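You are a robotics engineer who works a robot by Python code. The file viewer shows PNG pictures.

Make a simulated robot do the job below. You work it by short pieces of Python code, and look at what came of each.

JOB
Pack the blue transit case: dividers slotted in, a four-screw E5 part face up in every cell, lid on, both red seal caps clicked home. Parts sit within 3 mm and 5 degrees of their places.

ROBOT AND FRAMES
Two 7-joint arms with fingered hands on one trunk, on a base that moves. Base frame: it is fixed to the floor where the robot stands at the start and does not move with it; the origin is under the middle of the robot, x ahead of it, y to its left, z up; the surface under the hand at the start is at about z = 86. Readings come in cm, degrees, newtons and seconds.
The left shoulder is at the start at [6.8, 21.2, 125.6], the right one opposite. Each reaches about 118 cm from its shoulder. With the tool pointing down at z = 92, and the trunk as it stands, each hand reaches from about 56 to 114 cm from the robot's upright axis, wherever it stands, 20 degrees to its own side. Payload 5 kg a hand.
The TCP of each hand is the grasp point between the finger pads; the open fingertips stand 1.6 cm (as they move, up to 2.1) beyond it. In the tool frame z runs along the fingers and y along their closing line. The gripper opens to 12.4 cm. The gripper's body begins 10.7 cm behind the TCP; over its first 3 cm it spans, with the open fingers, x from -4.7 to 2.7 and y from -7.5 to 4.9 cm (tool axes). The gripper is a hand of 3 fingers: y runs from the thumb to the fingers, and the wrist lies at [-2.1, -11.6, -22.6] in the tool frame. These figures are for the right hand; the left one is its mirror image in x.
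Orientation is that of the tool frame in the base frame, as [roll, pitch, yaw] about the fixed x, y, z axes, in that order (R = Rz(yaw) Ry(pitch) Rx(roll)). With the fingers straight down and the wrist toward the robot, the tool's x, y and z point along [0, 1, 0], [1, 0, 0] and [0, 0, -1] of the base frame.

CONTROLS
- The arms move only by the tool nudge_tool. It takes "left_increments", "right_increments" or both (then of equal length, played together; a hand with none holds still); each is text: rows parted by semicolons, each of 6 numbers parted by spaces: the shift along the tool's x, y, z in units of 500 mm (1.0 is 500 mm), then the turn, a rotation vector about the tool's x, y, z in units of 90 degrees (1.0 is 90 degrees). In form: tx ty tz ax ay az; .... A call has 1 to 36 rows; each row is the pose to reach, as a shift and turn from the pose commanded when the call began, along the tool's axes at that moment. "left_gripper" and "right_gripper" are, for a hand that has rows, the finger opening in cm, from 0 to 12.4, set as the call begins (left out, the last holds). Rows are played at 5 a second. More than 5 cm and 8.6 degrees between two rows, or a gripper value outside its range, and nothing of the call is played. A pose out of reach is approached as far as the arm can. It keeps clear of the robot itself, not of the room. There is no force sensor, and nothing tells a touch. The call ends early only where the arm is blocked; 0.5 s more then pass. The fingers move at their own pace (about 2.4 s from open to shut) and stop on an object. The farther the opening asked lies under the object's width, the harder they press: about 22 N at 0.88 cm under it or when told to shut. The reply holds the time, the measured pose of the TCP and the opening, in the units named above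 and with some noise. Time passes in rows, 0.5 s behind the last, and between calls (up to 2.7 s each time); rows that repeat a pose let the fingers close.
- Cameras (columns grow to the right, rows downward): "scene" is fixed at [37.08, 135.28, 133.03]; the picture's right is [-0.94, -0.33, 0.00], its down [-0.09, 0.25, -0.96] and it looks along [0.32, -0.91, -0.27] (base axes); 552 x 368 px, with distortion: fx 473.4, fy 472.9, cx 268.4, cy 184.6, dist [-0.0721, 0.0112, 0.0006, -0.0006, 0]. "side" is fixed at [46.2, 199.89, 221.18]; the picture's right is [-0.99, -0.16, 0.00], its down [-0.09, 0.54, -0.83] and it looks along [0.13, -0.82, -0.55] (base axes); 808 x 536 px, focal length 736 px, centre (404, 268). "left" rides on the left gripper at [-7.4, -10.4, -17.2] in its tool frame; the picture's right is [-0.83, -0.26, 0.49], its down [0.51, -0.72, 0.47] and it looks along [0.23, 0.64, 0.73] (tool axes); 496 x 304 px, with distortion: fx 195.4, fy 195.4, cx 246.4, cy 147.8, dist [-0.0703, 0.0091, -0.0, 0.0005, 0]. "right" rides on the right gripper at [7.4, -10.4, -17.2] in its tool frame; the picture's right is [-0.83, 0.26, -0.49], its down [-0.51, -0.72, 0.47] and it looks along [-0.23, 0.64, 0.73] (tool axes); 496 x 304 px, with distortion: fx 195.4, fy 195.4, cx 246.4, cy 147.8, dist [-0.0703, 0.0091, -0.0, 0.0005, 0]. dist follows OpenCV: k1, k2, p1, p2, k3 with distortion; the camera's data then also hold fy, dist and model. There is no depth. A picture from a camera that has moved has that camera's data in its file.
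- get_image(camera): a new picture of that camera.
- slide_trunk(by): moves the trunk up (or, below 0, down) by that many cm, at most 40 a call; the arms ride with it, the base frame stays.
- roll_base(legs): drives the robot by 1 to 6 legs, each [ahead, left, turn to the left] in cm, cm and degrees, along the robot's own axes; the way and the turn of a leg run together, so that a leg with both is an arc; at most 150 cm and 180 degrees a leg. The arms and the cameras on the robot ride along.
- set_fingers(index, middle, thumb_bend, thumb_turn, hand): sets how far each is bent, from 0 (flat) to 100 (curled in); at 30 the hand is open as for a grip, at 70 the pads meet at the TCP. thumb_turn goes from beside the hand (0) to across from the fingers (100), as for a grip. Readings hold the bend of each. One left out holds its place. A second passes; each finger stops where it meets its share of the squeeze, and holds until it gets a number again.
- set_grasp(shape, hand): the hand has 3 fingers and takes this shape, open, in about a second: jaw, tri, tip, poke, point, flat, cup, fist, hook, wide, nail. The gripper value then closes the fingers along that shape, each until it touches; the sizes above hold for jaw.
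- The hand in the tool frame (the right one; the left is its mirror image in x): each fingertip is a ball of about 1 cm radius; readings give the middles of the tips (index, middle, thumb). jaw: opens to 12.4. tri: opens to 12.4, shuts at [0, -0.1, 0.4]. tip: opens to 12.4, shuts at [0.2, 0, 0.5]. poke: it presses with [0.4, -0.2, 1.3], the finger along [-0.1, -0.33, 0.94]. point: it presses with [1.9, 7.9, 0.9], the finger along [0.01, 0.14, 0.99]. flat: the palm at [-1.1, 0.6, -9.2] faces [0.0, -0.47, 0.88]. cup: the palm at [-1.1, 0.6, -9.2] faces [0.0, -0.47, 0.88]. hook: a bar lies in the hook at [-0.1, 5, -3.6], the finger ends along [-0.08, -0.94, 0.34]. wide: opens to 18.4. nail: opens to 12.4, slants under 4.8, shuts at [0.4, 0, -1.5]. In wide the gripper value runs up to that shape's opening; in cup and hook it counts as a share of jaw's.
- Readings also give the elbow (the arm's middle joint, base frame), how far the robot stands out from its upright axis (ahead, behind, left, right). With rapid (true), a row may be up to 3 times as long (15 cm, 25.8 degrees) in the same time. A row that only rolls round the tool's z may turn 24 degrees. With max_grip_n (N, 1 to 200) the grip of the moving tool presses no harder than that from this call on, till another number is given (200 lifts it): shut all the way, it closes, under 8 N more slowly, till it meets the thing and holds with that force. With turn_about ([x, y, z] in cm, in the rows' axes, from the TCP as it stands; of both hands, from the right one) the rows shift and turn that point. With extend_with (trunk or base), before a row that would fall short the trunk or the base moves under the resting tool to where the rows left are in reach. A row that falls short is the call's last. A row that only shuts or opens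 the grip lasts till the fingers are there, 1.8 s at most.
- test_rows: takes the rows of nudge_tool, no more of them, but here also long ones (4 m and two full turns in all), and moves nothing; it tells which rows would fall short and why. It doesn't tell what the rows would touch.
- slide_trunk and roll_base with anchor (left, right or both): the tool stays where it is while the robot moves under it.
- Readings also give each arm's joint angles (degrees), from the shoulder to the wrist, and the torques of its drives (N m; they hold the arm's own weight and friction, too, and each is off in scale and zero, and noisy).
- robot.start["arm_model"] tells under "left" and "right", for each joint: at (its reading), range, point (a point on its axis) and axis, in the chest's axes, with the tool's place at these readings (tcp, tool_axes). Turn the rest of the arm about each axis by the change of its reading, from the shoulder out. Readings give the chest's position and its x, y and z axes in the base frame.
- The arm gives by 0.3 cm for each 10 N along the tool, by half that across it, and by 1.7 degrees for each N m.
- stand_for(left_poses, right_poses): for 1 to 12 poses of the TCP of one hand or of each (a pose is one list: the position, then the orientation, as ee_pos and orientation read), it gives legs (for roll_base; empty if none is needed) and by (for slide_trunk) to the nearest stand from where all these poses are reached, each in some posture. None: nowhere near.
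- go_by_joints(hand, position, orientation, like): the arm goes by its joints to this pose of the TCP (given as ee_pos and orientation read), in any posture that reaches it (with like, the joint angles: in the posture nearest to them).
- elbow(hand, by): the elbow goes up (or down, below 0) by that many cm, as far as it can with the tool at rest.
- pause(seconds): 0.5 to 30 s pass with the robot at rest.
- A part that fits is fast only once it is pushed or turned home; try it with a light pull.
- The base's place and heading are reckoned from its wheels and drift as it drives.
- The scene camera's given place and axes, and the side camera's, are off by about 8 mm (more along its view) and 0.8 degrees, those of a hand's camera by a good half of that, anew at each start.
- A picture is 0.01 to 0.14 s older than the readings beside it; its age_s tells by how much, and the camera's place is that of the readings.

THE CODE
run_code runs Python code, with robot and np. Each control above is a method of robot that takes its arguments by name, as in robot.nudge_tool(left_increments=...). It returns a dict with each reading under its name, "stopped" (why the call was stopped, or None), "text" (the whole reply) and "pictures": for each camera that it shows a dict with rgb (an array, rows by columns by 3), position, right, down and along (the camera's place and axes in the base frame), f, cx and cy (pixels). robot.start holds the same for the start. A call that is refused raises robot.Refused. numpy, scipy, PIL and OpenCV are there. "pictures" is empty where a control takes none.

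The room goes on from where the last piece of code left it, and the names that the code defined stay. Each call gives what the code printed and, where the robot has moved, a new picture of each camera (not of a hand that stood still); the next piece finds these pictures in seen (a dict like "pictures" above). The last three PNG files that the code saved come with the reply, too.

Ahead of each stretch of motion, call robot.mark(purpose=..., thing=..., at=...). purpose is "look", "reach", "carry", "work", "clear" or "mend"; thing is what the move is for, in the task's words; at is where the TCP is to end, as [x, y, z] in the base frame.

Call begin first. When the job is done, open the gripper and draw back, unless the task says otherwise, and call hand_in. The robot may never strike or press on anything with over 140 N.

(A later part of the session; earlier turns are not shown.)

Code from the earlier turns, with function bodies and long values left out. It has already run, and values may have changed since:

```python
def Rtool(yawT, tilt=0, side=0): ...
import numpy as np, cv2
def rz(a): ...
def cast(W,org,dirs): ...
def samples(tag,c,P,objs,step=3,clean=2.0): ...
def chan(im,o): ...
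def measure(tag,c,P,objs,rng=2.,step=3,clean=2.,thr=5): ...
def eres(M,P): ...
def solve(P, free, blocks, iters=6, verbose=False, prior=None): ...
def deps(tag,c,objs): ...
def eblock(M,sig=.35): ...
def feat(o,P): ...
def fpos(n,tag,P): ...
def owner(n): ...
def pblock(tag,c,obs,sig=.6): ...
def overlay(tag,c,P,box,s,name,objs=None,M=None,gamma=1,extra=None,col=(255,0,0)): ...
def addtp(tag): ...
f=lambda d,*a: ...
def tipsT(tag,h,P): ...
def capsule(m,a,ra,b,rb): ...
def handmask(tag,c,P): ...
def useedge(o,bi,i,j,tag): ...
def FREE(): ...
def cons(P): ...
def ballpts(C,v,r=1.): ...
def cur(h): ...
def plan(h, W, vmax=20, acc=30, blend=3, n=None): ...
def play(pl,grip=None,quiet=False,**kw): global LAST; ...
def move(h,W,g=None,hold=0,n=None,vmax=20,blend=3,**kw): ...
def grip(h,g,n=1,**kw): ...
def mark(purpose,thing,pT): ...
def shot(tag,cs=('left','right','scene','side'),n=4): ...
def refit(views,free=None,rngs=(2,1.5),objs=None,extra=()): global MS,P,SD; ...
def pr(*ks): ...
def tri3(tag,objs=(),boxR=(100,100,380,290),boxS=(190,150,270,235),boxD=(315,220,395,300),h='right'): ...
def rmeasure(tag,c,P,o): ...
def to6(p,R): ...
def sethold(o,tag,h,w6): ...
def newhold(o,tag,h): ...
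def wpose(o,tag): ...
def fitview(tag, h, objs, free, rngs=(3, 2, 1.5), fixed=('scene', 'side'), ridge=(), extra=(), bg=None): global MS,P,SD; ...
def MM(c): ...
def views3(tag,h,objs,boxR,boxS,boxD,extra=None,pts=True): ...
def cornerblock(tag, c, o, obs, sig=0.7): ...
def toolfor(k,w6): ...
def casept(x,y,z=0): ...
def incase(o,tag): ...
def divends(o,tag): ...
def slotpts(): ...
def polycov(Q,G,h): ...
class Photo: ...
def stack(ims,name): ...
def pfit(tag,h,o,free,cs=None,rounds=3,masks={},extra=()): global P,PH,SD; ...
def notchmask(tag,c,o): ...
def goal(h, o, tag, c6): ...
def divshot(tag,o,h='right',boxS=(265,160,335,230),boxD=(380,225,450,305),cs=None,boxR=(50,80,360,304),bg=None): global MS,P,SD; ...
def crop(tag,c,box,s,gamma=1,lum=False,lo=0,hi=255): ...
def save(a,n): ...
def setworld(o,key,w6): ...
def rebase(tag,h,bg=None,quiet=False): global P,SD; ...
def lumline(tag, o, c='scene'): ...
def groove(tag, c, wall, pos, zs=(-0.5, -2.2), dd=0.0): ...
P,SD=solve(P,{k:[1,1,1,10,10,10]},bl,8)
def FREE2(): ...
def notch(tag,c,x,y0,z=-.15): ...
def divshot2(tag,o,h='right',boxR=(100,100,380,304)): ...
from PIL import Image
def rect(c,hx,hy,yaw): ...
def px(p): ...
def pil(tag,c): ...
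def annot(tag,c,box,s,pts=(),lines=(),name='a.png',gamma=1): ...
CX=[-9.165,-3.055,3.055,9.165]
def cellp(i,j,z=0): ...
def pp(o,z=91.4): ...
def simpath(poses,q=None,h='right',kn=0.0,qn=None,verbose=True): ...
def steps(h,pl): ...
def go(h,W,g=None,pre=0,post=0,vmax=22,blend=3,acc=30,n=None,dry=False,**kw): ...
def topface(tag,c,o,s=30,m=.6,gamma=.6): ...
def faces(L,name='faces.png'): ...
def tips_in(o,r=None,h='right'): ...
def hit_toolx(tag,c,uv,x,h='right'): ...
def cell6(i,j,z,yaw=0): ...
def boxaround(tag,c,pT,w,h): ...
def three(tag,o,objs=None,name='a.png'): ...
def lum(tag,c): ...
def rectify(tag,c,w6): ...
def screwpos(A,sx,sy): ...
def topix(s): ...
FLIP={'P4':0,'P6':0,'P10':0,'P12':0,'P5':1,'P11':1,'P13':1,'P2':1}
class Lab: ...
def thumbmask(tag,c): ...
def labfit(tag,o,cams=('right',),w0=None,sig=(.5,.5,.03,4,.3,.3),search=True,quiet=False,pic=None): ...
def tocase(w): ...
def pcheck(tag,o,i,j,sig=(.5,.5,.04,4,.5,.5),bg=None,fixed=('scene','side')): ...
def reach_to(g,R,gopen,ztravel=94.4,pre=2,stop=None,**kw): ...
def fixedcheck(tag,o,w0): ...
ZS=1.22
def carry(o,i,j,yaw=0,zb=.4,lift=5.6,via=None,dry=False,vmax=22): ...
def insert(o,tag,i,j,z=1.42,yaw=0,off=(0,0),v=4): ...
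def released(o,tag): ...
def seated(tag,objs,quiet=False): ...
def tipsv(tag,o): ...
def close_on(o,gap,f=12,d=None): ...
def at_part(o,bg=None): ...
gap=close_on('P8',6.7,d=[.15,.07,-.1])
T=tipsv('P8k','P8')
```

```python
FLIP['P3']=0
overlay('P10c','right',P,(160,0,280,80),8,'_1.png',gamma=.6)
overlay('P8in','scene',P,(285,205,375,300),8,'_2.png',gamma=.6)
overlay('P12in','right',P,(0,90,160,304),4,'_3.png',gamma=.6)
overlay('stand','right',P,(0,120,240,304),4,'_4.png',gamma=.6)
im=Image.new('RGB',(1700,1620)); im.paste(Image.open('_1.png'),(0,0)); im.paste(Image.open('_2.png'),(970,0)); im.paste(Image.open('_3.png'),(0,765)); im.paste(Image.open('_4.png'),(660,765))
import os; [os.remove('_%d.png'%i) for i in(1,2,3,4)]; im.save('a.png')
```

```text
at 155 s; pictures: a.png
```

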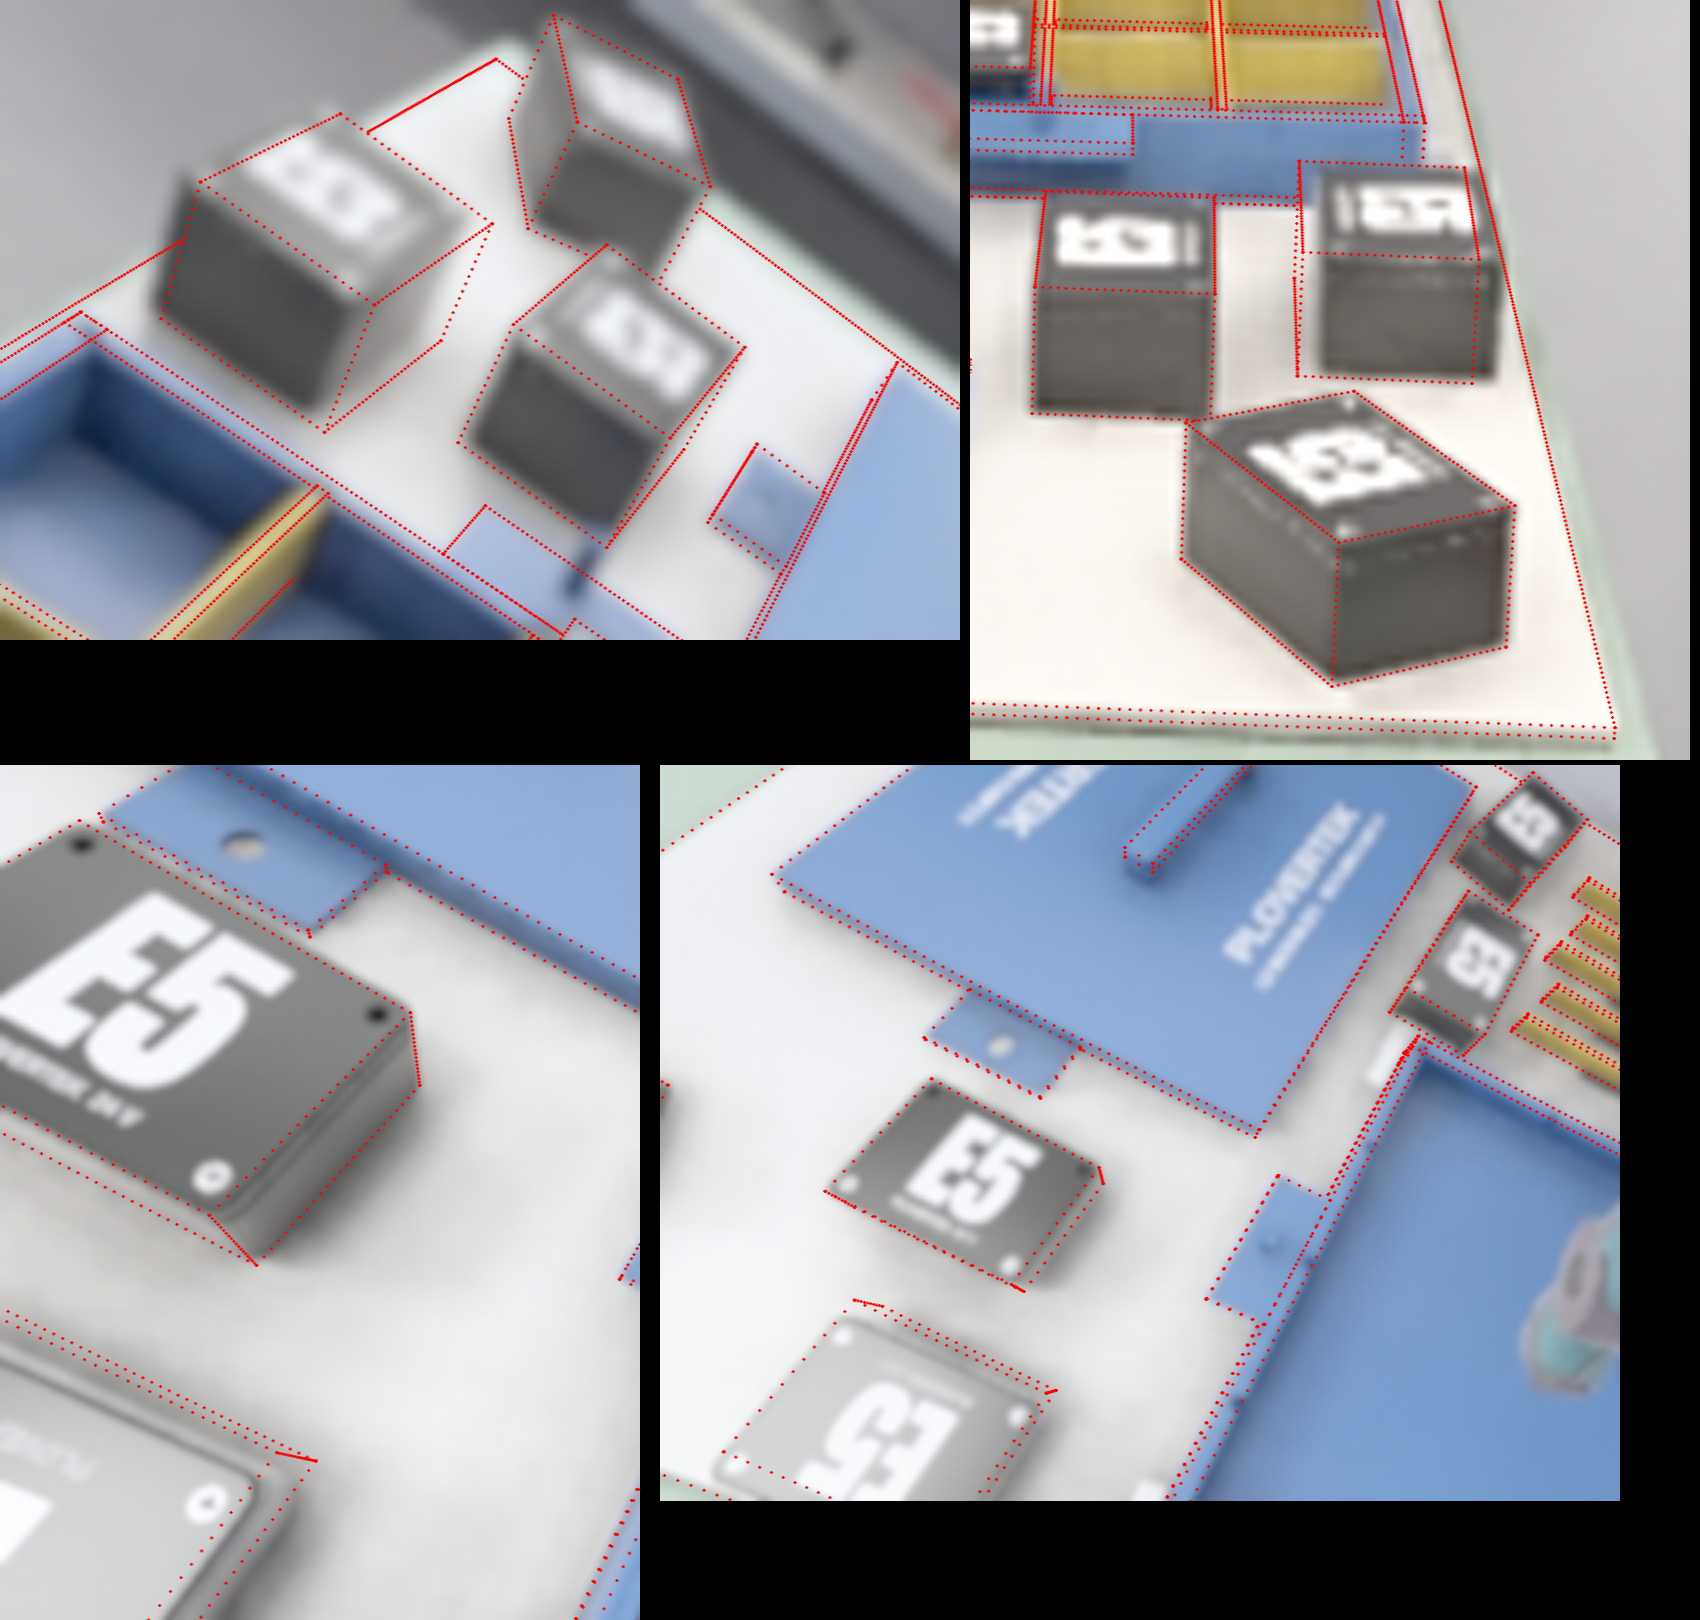

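```python
P['P3']=np.array([59.77,10.75,90.87,-1.7,0,0])
for t in['stand','P12c','P12in']: w=labfit(t,'P3',sig=(.5,.5,.01,4,.1,.1),search=False)
w=labfit('P8in','P3',cams=('scene',),sig=(.5,.5,.01,4,.1,.1),search=False)
for o in['P9','P14']:
    for t,c in[('P8g2','scene'),('P8g2','side'),('P12in','side'),('P12in','scene'),('P8g2','right'),('w1','right')]:
        for fl in(0,1):
            FLIP[o]=fl
            try: w=labfit(t,o,cams=(c,),sig=(.5,.5,.01,4,.1,.1),search=True)
            except Exception as e: print(t,c,o,'-')
```

```text
stand P3 flip 0 [59.79 10.77 90.87 -1.15 -0.   -0.  ] sd [0.01 0.01 0.01 0.31 0.1  0.1 ] rms [np.float64(3.5)] screws [53. 42.  0. 94.]
P12c P3 flip 0 [59.76 10.78 90.87 -1.08 -0.    0.  ] sd [0.01 0.01 0.01 0.35 0.1  0.1 ] rms [np.float64(4.6)] screws [ 0.  0.  0. 57.]
P12in P3 flip 0 [59.79 10.8  90.87 -1.01  0.    0.  ] sd [0.02 0.02 0.01 0.44 0.1  0.1 ] rms [np.float64(4.6)] screws [ 0.  0.  0. 52.]
P8in P3 flip 0 [59.75 10.78 90.87 -0.16 -0.01  0.01] sd [0.04 0.07 0.01 1.77 0.1  0.1 ] rms [np.float64(8.7)] screws [98. 43. 35. -2.]
P8g2 P9 flip 0 [ 67.82 -51.57  90.87 -24.24  -0.    -0.  ] sd [0.28 0.43 0.01 3.89 0.1  0.1 ] rms [np.float64(9.4)] screws [ -0. -30.   0.  10.]
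P8g2 P9 flip 1 [ 67.54 -51.48  90.87 -24.54  -0.    -0.  ] sd [0.32 0.41 0.01 3.9  0.1  0.1 ] rms [np.float64(10.8)] screws [  0.  17.  -0. -27.]
P8g2 P9 flip 0 [ 67.97 -51.51  90.87 -24.55  -0.    -0.  ] sd [0.14 0.2  0.01 3.54 0.1  0.1 ] rms [np.float64(12.5)] screws [-44.  77. -18. -45.]
P8g2 P9 flip 1 [ 67.32 -51.42  90.87 -24.5    0.     0.  ] sd [0.17 0.22 0.01 3.68 0.1  0.1 ] rms [np.float64(12.5)] screws [ 15.   0. -41.  86.]
P12in P9 flip 0 [ 67.96 -51.61  90.87 -24.55  -0.01  -0.  ] sd [0.07 0.09 0.01 2.64 0.1  0.1 ] rms [np.float64(9.9)] screws [30. 24. 63. 25.]
P12in P9 flip 1 [ 67.4  -51.43  90.87 -24.44  -0.     0.  ] sd [0.07 0.1  0.01 2.91 0.1  0.1 ] rms [np.float64(11.4)] screws [ 45. -79. -26.  43.]
P12in P9 flip 0 [ 67.92 -51.64  90.87 -24.46   0.    -0.  ] sd [0.44 0.48 0.01 3.98 0.1  0.1 ] rms [np.float64(13.0)] screws [  0. -17.   0.  -5.]
P12in P9 flip 1 [ 67.89 -51.62  90.87 -24.39   0.    -0.  ] sd [0.49 0.5  0.01 4.   0.1  0.1 ] rms [np.float64(12.3)] screws [ 0. -5.  0.  2.]
P8g2 P9 flip 0 [ 67.84 -51.72  90.87 -24.83  -0.     0.02] sd [0.03 0.02 0.01 0.46 0.1  0.1 ] rms [np.float64(2.5)] screws [87. 94.  0.  0.]
P8g2 P9 flip 1 [ 67.88 -51.74  90.87 -24.45  -0.     0.01] sd [0.05 0.03 0.01 0.6  0.1  0.1 ] rms [np.float64(4.1)] screws [ 0.  0. 88. 95.]
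w1 P9 flip 0 [ 67.88 -51.6   90.87 -24.85  -0.02  -0.01] sd [0.01 0.02 0.01 0.62 0.1  0.1 ] rms [np.float64(5.7)] screws [100. 102.   0.  57.]
w1 P9 flip 1 [ 67.28 -51.39  90.87 -24.93  -0.01  -0.01] sd [0.02 0.02 0.01 0.85 0.1  0.1 ] rms [np.float64(10.6)] screws [  0. -29.  -9.  21.]
P8g2 P14 flip 0 [103.03 -54.44  90.87  82.16   0.    -0.  ] sd [0.17 0.39 0.01 3.84 0.1  0.1 ] rms [np.float64(5.2)] screws [-4. -0.  4.  0.]
P8g2 P14 flip 1 [103.14 -54.37  90.87  82.09   0.    -0.  ] sd [0.17 0.35 0.01 3.84 0.1  0.1 ] rms [np.float64(6.4)] screws [ 9.  0. -8. -0.]
P8g2 P14 flip 0 [103.15 -54.13  90.87  82.24  -0.    -0.  ] sd [0.06 0.14 0.01 2.8  0.1  0.1 ] rms [np.float64(9.0)] screws [61.  2. 70. 30.]
P8g2 P14 flip 1 [103.2  -54.47  90.87  82.22  -0.    -0.  ] sd [0.06 0.13 0.01 2.78 0.1  0.1 ] rms [np.float64(10.8)] screws [ 99.  -7.  68. 139.]
P12in P14 flip 0 [103.15 -54.13  90.87  82.15  -0.    -0.  ] sd [0.06 0.14 0.01 2.78 0.1  0.1 ] rms [np.float64(9.0)] screws [60.  5. 71. 32.]
P12in P14 flip 1 [103.2  -54.47  90.87  82.21  -0.    -0.  ] sd [0.06 0.13 0.01 2.79 0.1  0.1 ] rms [np.float64(10.8)] screws [100.  -7.  67. 142.]
P12in P14 flip 0 [103.03 -54.44  90.87  82.14   0.    -0.  ] sd [0.17 0.4  0.01 3.83 0.1  0.1 ] rms [np.float64(5.2)] screws [-3.  0.  4.  0.]
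P12in P14 flip 1 [103.14 -54.37  90.87  82.05   0.    -0.  ] sd [0.17 0.36 0.01 3.85 0.1  0.1 ] rms [np.float64(6.5)] screws [ 9.  0. -7. -0.]
P8g2 P14 flip 0 [103.18 -54.44  90.87  82.27   0.     0.  ] sd [0.5  0.5  0.01 4.   0.1  0.1 ] rms [np.float64(0.4)] screws [-1. -0.  1. -1.]
P8g2 P14 flip 1 [103.18 -54.44  90.87  82.27  -0.     0.  ] sd [0.5  0.5  0.01 4.   0.1  0.1 ] rms [np.float64(0.4)] screws [ 0. -1. -1. -0.]
w1 P14 flip 0 [103.17 -54.45  90.87  82.23   0.    -0.  ] sd [0.48 0.48 0.01 3.99 0.1  0.1 ] rms [np.float64(4.0)] screws [13.  1. 48. -0.]
w1 P14 flip 1 [103.16 -54.44  90.87  82.19   0.    -0.  ] sd [0.48 0.47 0.01 3.99 0.1  0.1 ] rms [np.float64(4.0)] screws [48.  0. 19.  1.]
at 155 s; pictures: none, as the robot has not moved
```

```python
FLIP['P9']=0; FLIP['P14']=0
P['P3']=np.array([59.78,10.78,90.87,-1.1,0,0]); P['P9']=np.array([67.88,-51.65,90.87,-24.8,0,0]); P['P14']=np.array([103.15,-54.15,90.87,82.2,0,0]); P['P1']=np.array([62.77,29.42,90.87,28,0,0])
released('P8','P8in')
g=np.r_[P['P3'][:2]+[-.15,.05],90.8]
mark('reach','E5 part',g)
reach_to(g,Rtool(88.9,-.7),8.8,pre=2)
at_part('P3')
fixedcheck('P3g2','P8',wpose('P8','P3g2'))
w=labfit('P3g2','P1',sig=(.5,.5,.01,4,.1,.1))
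```

```text
rows 16 [4.4 0.2]
t 160.0 stopped None chest [9.8, 20.82, 126.43]
right T [59.82 10.7  91.03] ori [179.3, -0.4, -166.5] gap 8.94 dcmd [ 0.19 -0.13  0.23] [ 0.01  0.4  -0.1 ]
   q [74.7, 53.4, -59.7, 128.3, 83.6, -65.7, -23.6] elbow [ 41. -40. 107.] tips [[0.81, 5.36, 0.46], [-1.65, 5.28, 0.47], [0.05, -5.55, 0.39]] tq [26.31, 11.6, 15.43, 6.63, 0.38, 1.51, 0.01]
P3g2 P3 flip 0 [59.81 10.58 90.88 -0.98 -0.05 -0.13] sd [0.01 0.02 0.03 0.19 0.23 0.25] rms [np.float64(8.5)] screws [149.  86.  99.  -0.]
[[-0.76, 5.48, -0.25], [1.7, 5.39, -0.28], [-0.05, -5.43, -0.31]]
   P8 scene [-8.99 -8.71  1.22]
   P8 side [-9.01 -8.71  1.25]
P3g2 P1 flip 1 [62.81 29.34 90.87 28.31  0.   -0.01] sd [0.04 0.04 0.01 1.53 0.1  0.1 ] rms [np.float64(10.3)] screws [-30.  14.  83. -36.]
at 160 s; pictures: scene, right, side
```

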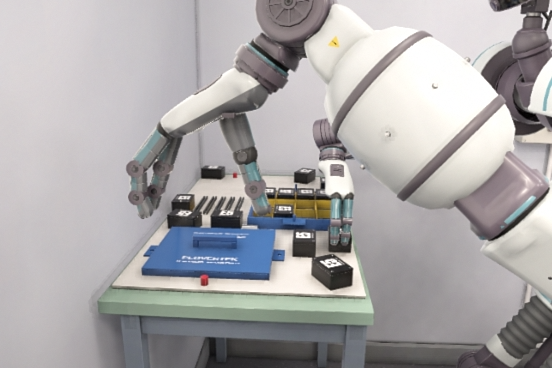

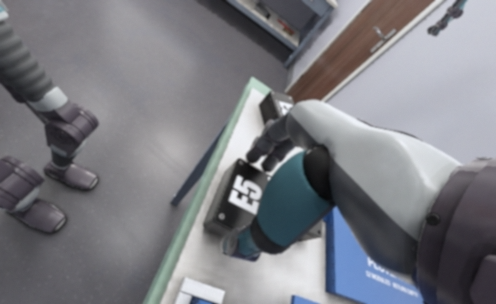

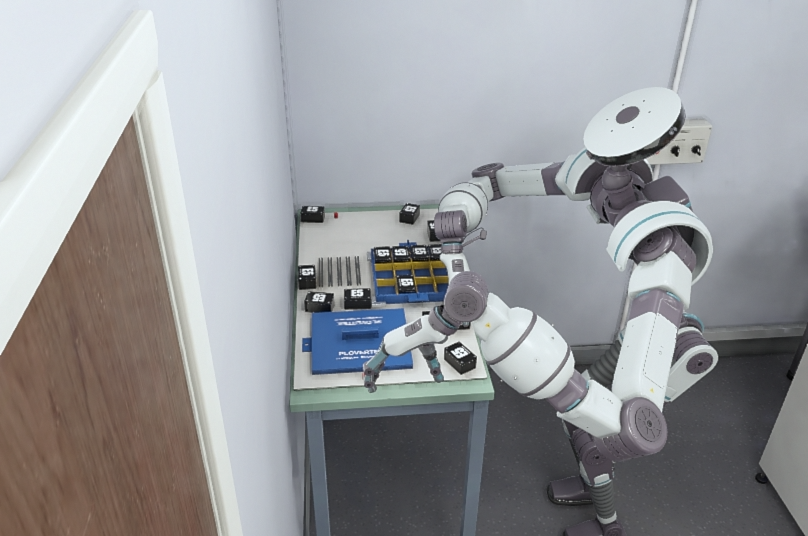

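```python
gap=close_on('P3',6.7,d=[-.1,0,-.17])
T=tipsv('P3k','P3'); assert 7.3<gap<8.15 and T[:,2].max()<-.28
BIAS=np.array([.0,.0,.05])
carry('P3',0,1,yaw=0,lift=5.0)
c=pcheck('P3c','P3',0,1)
seated('P3c',['P8','P11','P13','P10','P12']);
```

```text
t 161.3 stopped None chest [9.81, 20.82, 126.43]
right T [59.59 10.83 90.78] ori [179.3, -0.4, -166.5] gap 7.6 dcmd [0.06 0.   0.15] [ 0.01  0.4  -0.1 ]
   q [74.4, 53.6, -59.8, 128.6, 83.3, -65.5, -23.5] elbow [ 41. -40. 106.] tips [[0.82, 4.74, 0.51], [-1.59, 4.81, 0.42], [0.03, -4.9, 0.36]] tq [25.83, 11.79, 15.91, 6.38, 0.51, 1.72, 0.09]
P3k P3 flip 0 [59.69 10.86 90.88 -1.62 -0.13 -0.38] sd [0.01 0.02 0.03 0.2  0.3  0.35] rms [np.float64(8.3)] screws [137.  96.  96.   0.]
tips [[-0.97, 4.7, -0.52], [1.44, 4.79, -0.46], [-0.11, -4.93, -0.52]] hold [  0.04  -0.11   0.09 -90.4   -0.81  -0.71]
rows 10 [3.8 0.4]
t 163.6 stopped None chest [9.83, 20.82, 126.4]
right T [61.8  -4.57 94.38] ori [179.1, -1.0, -165.0] gap 7.55 dcmd [ 0.01 -0.02 -0.02] [0.09 0.29 0.09]
   q [72.2, 69.6, -51.6, 123.4, 103.4, -67.3, -45.7] elbow [ 33. -47. 114.] tips [[0.82, 4.74, 0.51], [-1.59, 4.81, 0.42], [0.02, -4.93, 0.33]] tq [23.03, 17.87, 17.04, 3.87, 0.8, 1.28, 0.07]
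tp [-0.04  0.09  0.15 -0.01  0.07 -0.05] rms 0.48 tool [61.76 -4.58 94.47] off cmd [-0.03 -0.02  0.07]
P3c P3 flip 0 [61.87 -4.55 94.56 -0.34 -0.19 -0.04] sd [0.01 0.02 0.03 0.21 0.31 0.37] rms [np.float64(8.7)] screws [110. 105. 105.   0.]
top off cell [-0.03 -0.03] bottom off [-0.03 -0.05] z top 4.54 bottom 0.52 ang [-0.1 -0.2 -0. ]
   scene [-0.17 -0.   -0.08]   side [-0.01 -0.    0.35]
P8 - OpenCV(4.12.0) /io/opencv/modules/calib3d/src/undistort.dispatch.cpp:347: error: (-215:Assertion failed) CV_IS_MAT(_src) && CV_IS_MAT(_dst) && (_src->rows == 1 || _src->cols == 1) && (_dst->rows == 1 || _dst->cols == 1) && _src->cols + _src->rows - 1 == _dst->rows + _dst->cols - 1 && (CV_MAT_TYPE(_src->type) == CV_32FC2 || CV_MAT_TYPE(_src->type) == CV_64FC2) && (CV_MAT_TYPE(_dst->type) == CV_32FC2 || CV_MAT_TYPE(_dst->type) == CV_64FC2) in function 'cvUndistortPointsInternal'

P11 - OpenCV(4.12.0) /io/opencv/modules/calib3d/src/undistort.dispatch.cpp:347: error: (-215:Assertion failed) CV_IS_MAT(_src) && CV_IS_MAT(_dst) && (_src->rows == 1 || _src->cols == 1) && (_dst->rows == 1 || _dst->cols == 1) && _src->cols + _src->rows - 1 == _dst->rows + _dst->cols - 1 && (CV_MAT_TYPE(_src->type) == CV_32FC2 || CV_MAT_TYPE(_src->type) == CV_64FC2) && (CV_MAT_TYPE(_dst->type) == CV_32FC2 || CV_MAT_TYPE(_dst->type) == CV_64FC2) in function 'cvUndistortPointsInternal'

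P13 - OpenCV(4.12.0) /io/opencv/modules/calib3d/src/undistort.dispatch.cpp:347: error: (-215:Assertion failed) CV_IS_MAT(_src) && CV_IS_MAT(_dst) && (_src->rows == 1 || _src->cols == 1) && (_dst->rows == 1 || _dst->cols == 1) && _src->cols + _src->rows - 1 == _dst->rows + _dst->cols - 1 && (CV_MAT_TYPE(_src->type) == CV_32FC2 || CV_MAT_TYPE(_src->type) == CV_64FC2) && (CV_MAT_TYPE(_dst->type) == CV_32FC2 || CV_MAT_TYPE(_dst->type) == CV_64FC2) in function 'cvUndistortPointsInternal'

P10 - OpenCV(4.12.0) /io/opencv/modules/calib3d/src/undistort.dispatch.cpp:347: error: (-215:Assertion failed) CV_IS_MAT(_src) && CV_IS_MAT(_dst) && (_src->rows == 1 || _src->cols == 1) && (_dst->rows == 1 || _dst->cols == 1) && _src->cols + _src->rows - 1 == _dst->rows + _dst->cols - 1 && (CV_MAT_TYPE(_src->type) == CV_32FC2 || CV_MAT_TYPE(_src->type) == CV_64FC2) && (CV_MAT_TYPE(_dst->type) == CV_32FC2 || CV_MAT_TYPE(_dst->type) == CV_64FC2) in function 'cvUndistortPointsInternal'

   P12 (2, 1) off [ 0.08 -0.1 ] yaw 0.3
at 164 s; pictures: scene, right, side
```

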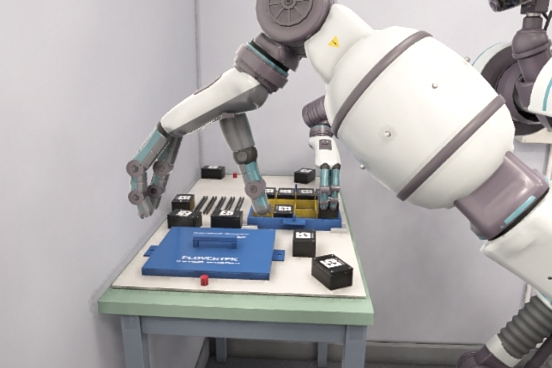

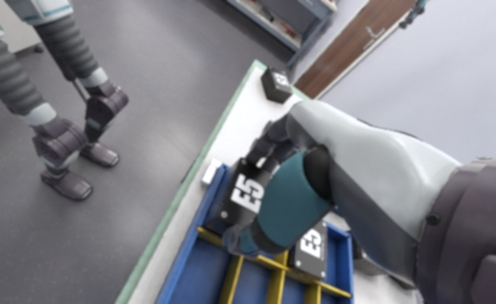

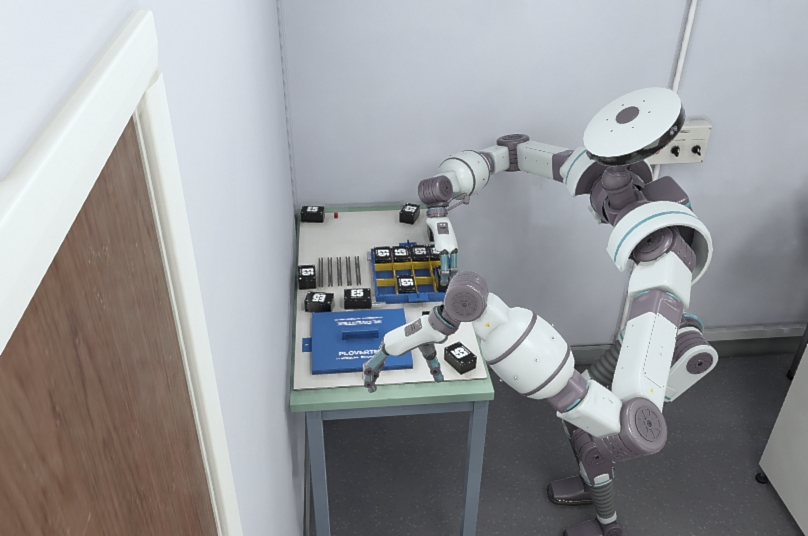

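```python
def seated(tag,objs,quiet=False):
    out={}
    for o in objs:
        try:
            w0=np.array(wpose(o,tag)); w0[2]=P['case'][2]+ZS; w0[4:]=0
            w=labfit(tag,o,w0=w0,sig=(.3,.3,.01,3,.1,.1),search=False,quiet=True); c=tocase(w); L=Lab(tag,'right',w,FLIP[o]); L.reweight(w)
            if L.co[0]<100 or L.m.sum()<250: print('  ',o,'hidden'); continue
            out[o]=w; i=int(np.argmin(np.abs(np.array(CX)-c[0]))); j=int(round(c[1]/8.78))
            print('  ',o,(i,j),'off',(c[:2]-[CX[i],8.78*j]).round(2),'yaw',round((c[3]+90)%180-90,1),'px',L.m.sum(),'rms',round(L.rms,1))
        except Exception as e: print('  ',o,'out of view')
    return out
c=insert('P3','P3c',0,1,z=1.58,yaw=0,off=(.02,0))
seated('P3in',['P12'])
_=simpath([('up',cellp(0,1,4.5),Rtool(90)),('P1',pp('P1',94.4),Rtool(118)),('P1',pp('P1',90.8),Rtool(118)),('c',cellp(1,1,4.5),Rtool(90))])
```

```text
[ 0.05  0.03 -2.96]
rows 5 [0.7 0.2]
t 165.1 stopped None chest [9.81, 20.81, 126.4]
right T [61.65 -4.52 91.55] ori [179.1, -0.9, -165.0] gap 7.61 dcmd [-0.19 -0.    0.11] [-0.1   0.15 -0.04]
   q [69.8, 69.3, -52.5, 122.6, 101.7, -65.5, -47.3] elbow [ 32. -47. 113.] tips [[0.82, 4.74, 0.51], [-1.59, 4.81, 0.42], [0.02, -4.93, 0.33]] tq [22.59, 19.84, 16.92, 4.58, 0.86, 1.28, 0.09]
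tp [-0.06  0.01  0.13 -0.11  0.09 -0.01] rms 0.51 tool [61.64 -4.62 91.7 ] off cmd [-0.2  -0.1   0.26]
P3in P3 flip 0 [61.74 -4.61 91.82 -0.4  -0.61 -0.5 ] sd [0.02 0.04 0.06 0.23 0.44 0.49] rms [np.float64(8.6)] screws [110.  96. 102.   0.]
top off cell [-0.16 -0.1 ] bottom off [-0.13 -0.14] z top 1.8 bottom -2.22 ang [-0.2 -0.6 -0.5]
   scene [-0.14 -0.   -0.06]   side [ 0.1 -0.   0.2]
   P12 (2, 1) off [ 0.06 -0.09] yaw 0.4 px 1344 rms 3.1
up [ 72.  69. -51. 124. 102. -68. -45.] err 0.0 elbow [ 33. -47. 114.] min v -47 wrist [ 64. -16. 117.]
P1 [ 86.  24. -66. 110.  91. -80. -40.] err 0.0 elbow [ 57. -20. 104.] min v -46 wrist [ 70.  20. 117.]
P1 [ 84.  25. -67. 109.  89. -78. -43.] err 0.0 elbow [ 56. -20. 103.] min v -20 wrist [ 70.  20. 113.]
c [ 76.  63. -52. 115. 102. -72. -47.] err 0.0 elbow [ 37. -45. 112.] min v -45 wrist [ 70. -16. 117.]
at 165 s; pictures: scene, right, side
```

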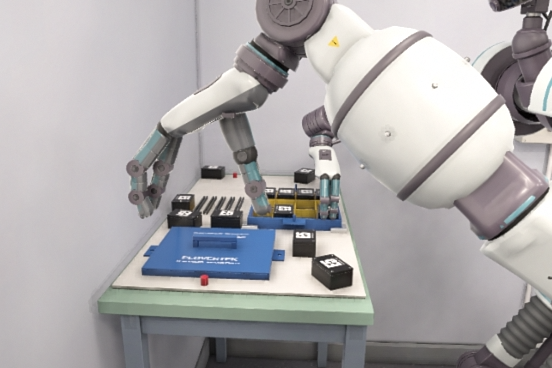

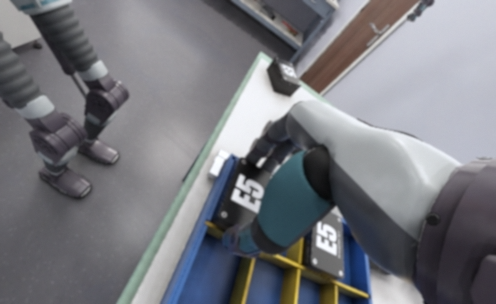

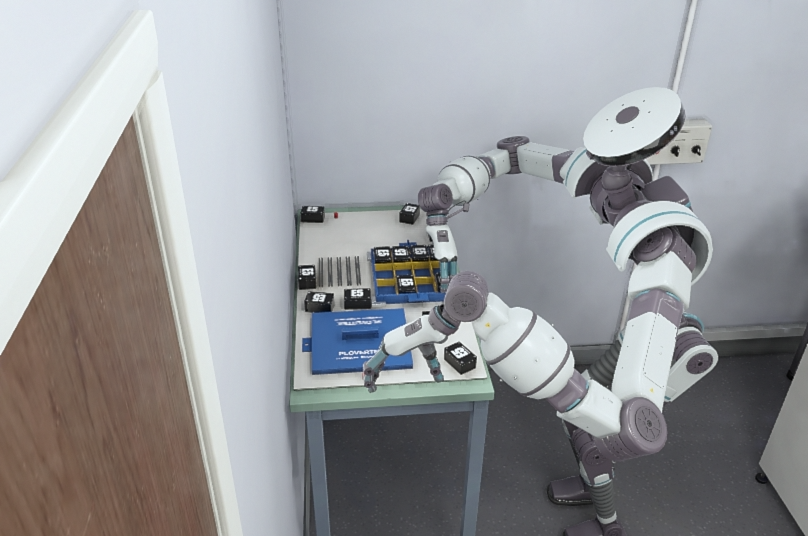

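```python
p0,R0=cur('right')
go('right',[(p0+[.15,.08,0],R0)],vmax=1.5)
c=pcheck('P3in2','P3',0,1,sig=(.5,.5,.1,4,1,1),fixed=())
seated('P3in2',['P12']);
```

```text
rows 1 [0.2 0. ]
t 165.6 stopped None chest [9.82, 20.81, 126.4]
right T [61.77 -4.52 91.5 ] ori [179.1, -1.0, -165.0] gap 7.71 dcmd [-0.22 -0.09  0.06] [-0.1   0.25 -0.04]
   q [69.9, 69.0, -52.5, 122.4, 101.5, -65.6, -47.2] elbow [ 32. -47. 113.] tips [[0.82, 4.74, 0.51], [-1.59, 4.81, 0.42], [-0.11, -5.03, 0.38]] tq [23.41, 19.67, 16.85, 5.13, 0.67, 1.25, -0.03]
tp [-0.01  0.02  0.16 -0.11  0.08 -0.04] rms 0.41 tool [61.82 -4.51 91.71] off cmd [-0.17 -0.07  0.27]
P3in2 P3 flip 0 [61.95 -4.56 91.86  0.17 -0.47 -0.53] sd [0.02 0.04 0.06 0.22 0.42 0.47] rms [np.float64(9.0)] screws [121. 109. 102.   0.]
top off cell [ 0.05 -0.04] bottom off [ 0.08 -0.07] z top 1.84 bottom -2.18 ang [ 0.4 -0.5 -0.5]

   P12 (2, 1) off [ 0.08 -0.08] yaw 0.4 px 1358 rms 3.5
at 166 s; pictures: scene, side
```

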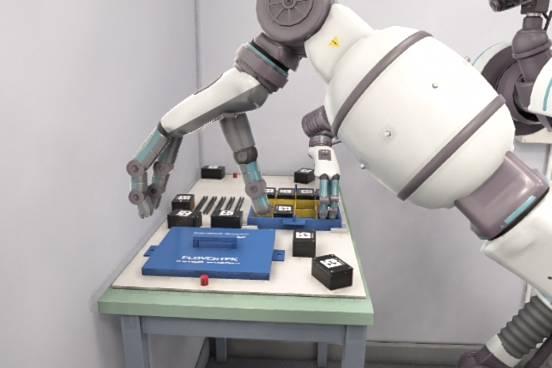

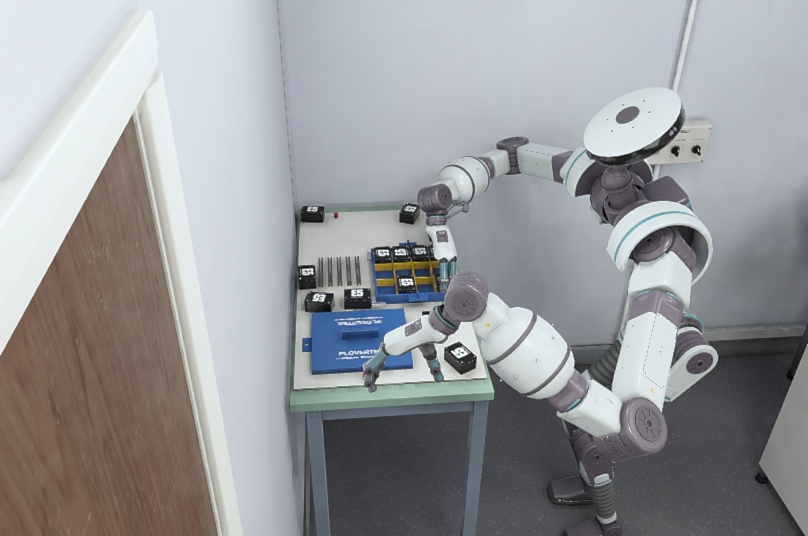

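```python
released('P3','P3in2')
g=np.r_[P['P1'][:2]+.45*np.array([-.883,-.469])+[-.05,.05],90.72]
mark('reach','E5 part',g)
reach_to(g,Rtool(118,-.7),8.8,pre=2)
at_part('P1')
fixedcheck('P1g2','P3',wpose('P3','P1g2'))
```

```text
rows 17 [4.2 3.4]
t 170.2 stopped None chest [9.81, 20.83, 126.43]
right T [62.23 29.27 90.72] ori [179.1, -0.1, -137.2] gap 8.77 dcmd [-0.09  0.01  0.  ] [0.13 0.18 0.1 ]
   q [83.7, 25.6, -67.6, 109.3, 90.1, -77.1, -42.6] elbow [ 55. -21. 103.] tips [[0.92, 5.33, 0.51], [-1.51, 5.25, 0.57], [-0.06, -5.42, 0.39]] tq [34.66, 0.34, 16.94, 8.54, 0.75, 1.23, -0.04]
P1g2 P1 flip 1 [62.8  29.32 90.86 27.91 -0.05 -0.12] sd [0.01 0.02 0.03 0.21 0.23 0.27] rms [np.float64(5.8)] screws [123.   0.   0.  47.]
[[-1.41, 5.5, -0.56], [1.02, 5.43, -0.63], [-0.4, -5.25, -0.61]]
   P3 scene [-9.16  8.74  1.34]
   P3 side [-9.48  8.74  0.81]
at 170 s; pictures: scene, right, side
```

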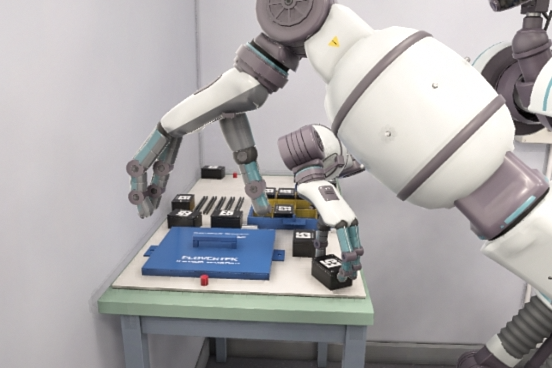

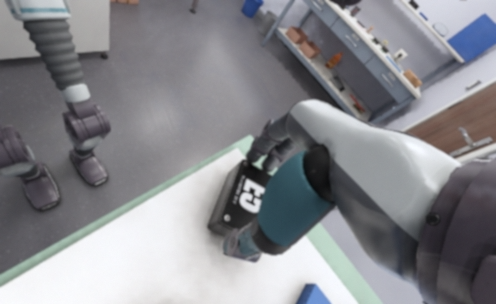

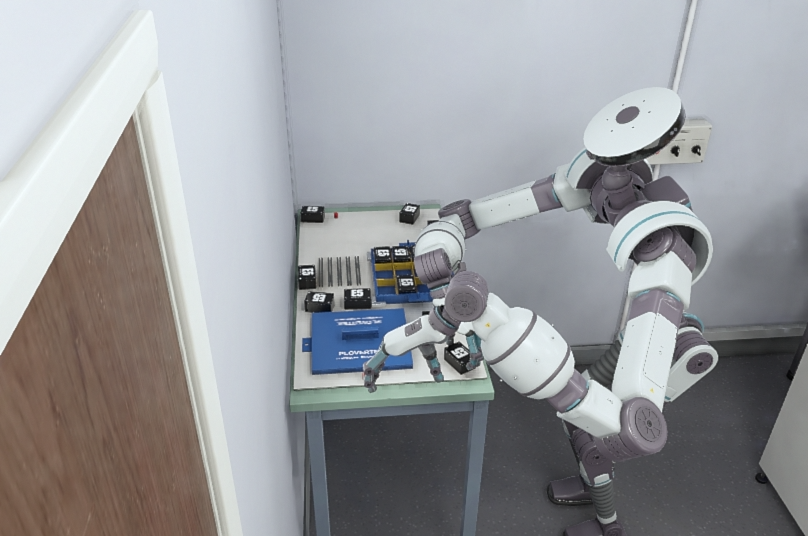

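```python
gap=close_on('P1',6.7)
T=tipsv('P1k','P1'); assert 7.3<gap<8.15 and T[:,2].max()<-.28
BIAS=np.array([.05,.0,.03])
carry('P1',1,1,yaw=0,lift=5.7)
c=pcheck('P1c','P1',1,1,fixed=())
seated('P1c',['P3','P12']);
```

```text
t 171.3 stopped None chest [9.81, 20.81, 126.43]
right T [62.24 29.22 90.75] ori [179.1, 0.0, -137.2] gap 7.69 dcmd [-0.08 -0.04  0.03] [0.18 0.09 0.1 ]
   q [83.7, 25.6, -67.6, 109.3, 90.1, -77.1, -42.6] elbow [ 55. -21. 103.] tips [[0.89, 4.8, 0.52], [-1.58, 4.83, 0.4], [-0.02, -4.88, 0.34]] tq [35.16, 0.65, 16.61, 7.59, 0.96, 1.26, 0.03]
P1k P1 flip 1 [62.75 29.38 90.86 27.56 -0.02 -0.3 ] sd [0.01 0.03 0.03 0.23 0.3  0.38] rms [np.float64(6.1)] screws [112.   0.   0.  84.]
tips [[-1.4, 4.85, -0.53], [1.07, 4.9, -0.43], [-0.4, -4.83, -0.52]] hold [ -0.05  -0.47   0.1  -90.52  -0.93  -0.32]
rows 15 [4.3 3.5]
t 174.7 stopped None chest [9.87, 20.88, 126.34]
right T [67.52 -4.47 94.45] ori [179.2, -0.3, -165.1] gap 7.79 dcmd [-0.08  0.02  0.08] [-0.13 -0.02 -0.12]
   q [75.3, 64.0, -51.8, 115.6, 102.7, -71.2, -47.7] elbow [ 36. -45. 112.] tips [[0.87, 4.7, 0.52], [-1.58, 4.83, 0.4], [-0.02, -4.88, 0.34]] tq [26.64, 16.81, 18.03, 4.1, 0.85, 1.08, 0.11]
tp [ 0.01  0.03  0.03 -0.1   0.07 -0.12] rms 0.34 tool [67.5  -4.54 94.5 ] off cmd [-0.1  -0.05  0.13]
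P1c P1 flip 1 [67.98 -4.65 94.59 -0.23 -0.41 -0.31] sd [0.02 0.02 0.04 0.27 0.33 0.42] rms [np.float64(7.8)] screws [86.  0.  0. 68.]
top off cell [-0.03 -0.12] bottom off [-0.01 -0.14] z top 4.57 bottom 0.55 ang [-0.  -0.4 -0.3]

   P3 (0, 1) off [0.18 0.08] yaw 0.1 px 2384 rms 7.3
   P12 hidden
at 175 s; pictures: scene, right, side
```

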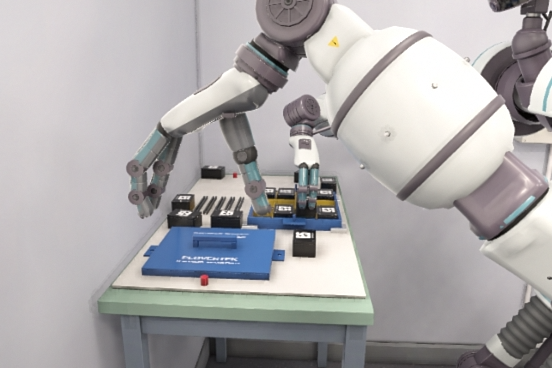

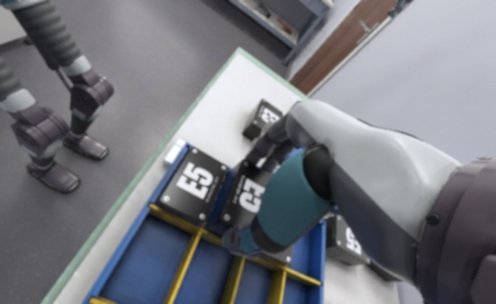

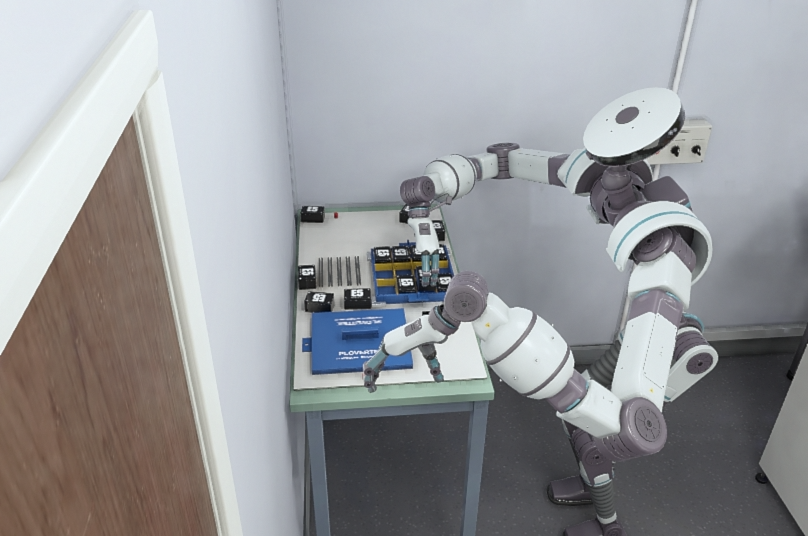

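```python
def insert(o,tag,i,j,z=1.42,yaw=0,off=(0,0),v=4):
    g=goal('right',o,tag,[CX[i]+off[0],8.78*j+off[1],z,yaw,0,0]); print(g[0]-cur('right')[0])
    p0,R0=cur('right')
    go('right',[(np.r_[g[0][:2],p0[2]-.25],g[1],1.3),g],vmax=v,blend=.2)
    return pcheck(o+'in',o,i,j,sig=(.5,.5,.06,4,.7,.7),fixed=())
c=insert('P1','P1c',1,1,z=1.58,yaw=0,off=(.06,.02))
seated('P1in',['P3']);
```

```text
[ 0.09  0.14 -2.98]
rows 5 [0.7 0.4]
t 176.2 stopped None chest [9.87, 20.76, 126.4]
right T [67.62 -4.44 91.79] ori [178.1, -0.7, -165.1] gap 7.97 dcmd [-0.07 -0.09  0.4 ] [ 0.56  0.08 -0.16]
   q [72.9, 63.4, -52.1, 113.9, 102.4, -69.4, -50.0] elbow [ 36. -45. 111.] tips [[0.87, 4.7, 0.52], [-1.64, 4.66, 0.47], [0.04, -5.17, 0.4]] tq [20.28, 15.45, 12.34, 4.56, 0.04, 0.69, -0.12]
tp [ 0.11 -0.01  0.08 -0.01 -0.01 -0.17] rms 0.36 tool [67.73 -4.5  91.93] off cmd [ 0.04 -0.15  0.54]
P1in P1 flip 1 [68.55 -4.69 92.2  -4.05  4.15 -0.7 ] sd [0.02 0.03 0.05 0.45 0.59 0.63] rms [np.float64(9.4)] screws [35.  0.  0. -7.]
top off cell [ 0.53 -0.15] bottom off [0.6  0.14] z top 2.18 bottom -1.83 ang [-3.8  4.1 -0.7]

   P3 (0, 1) off [0.18 0.1 ] yaw 0.2 px 2745 rms 7.8
at 176 s; pictures: scene, right, side
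```

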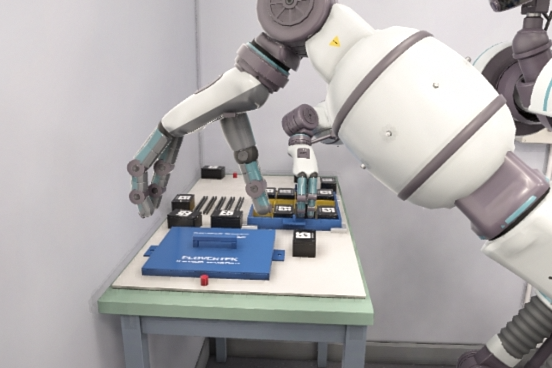

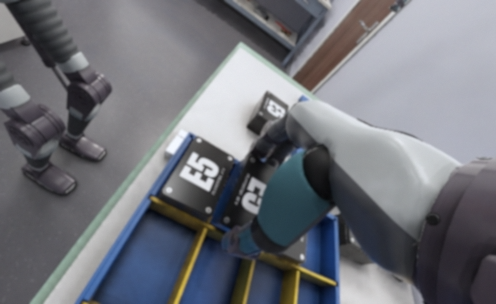

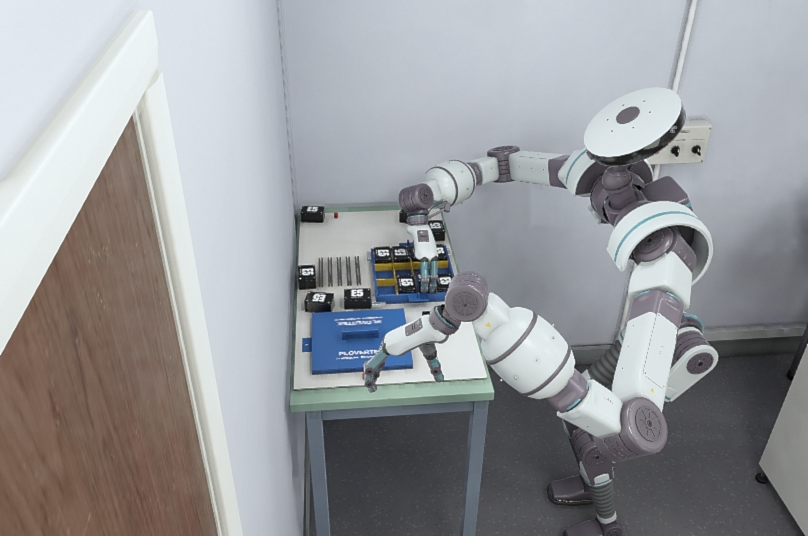

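```python
ims=[annot(t,'right',(170,120,310,270),6,name=None,gamma=.6) for t in('P1c','P1in')]
im2=[annot(t,'scene',(270,170,345,235),11,name=None,gamma=.7) for t in('P1c','P1in')]
im=Image.new('RGB',(1690,1620))
for i in(0,1): im.paste(ims[i],(i*845,0)); im.paste(im2[i],(i*845,903))
im.save('a.png')
ims=[annot(t,'side',(395,245,460,310),13,name=None,gamma=.7) for t in('P1c','P1in')]
im=Image.new('RGB',(1695,845)); [im.paste(ims[i],(i*850,0)) for i in(0,1)]; im.save('b.png')
```

```text
at 176 s; pictures: a.png, b.png
```

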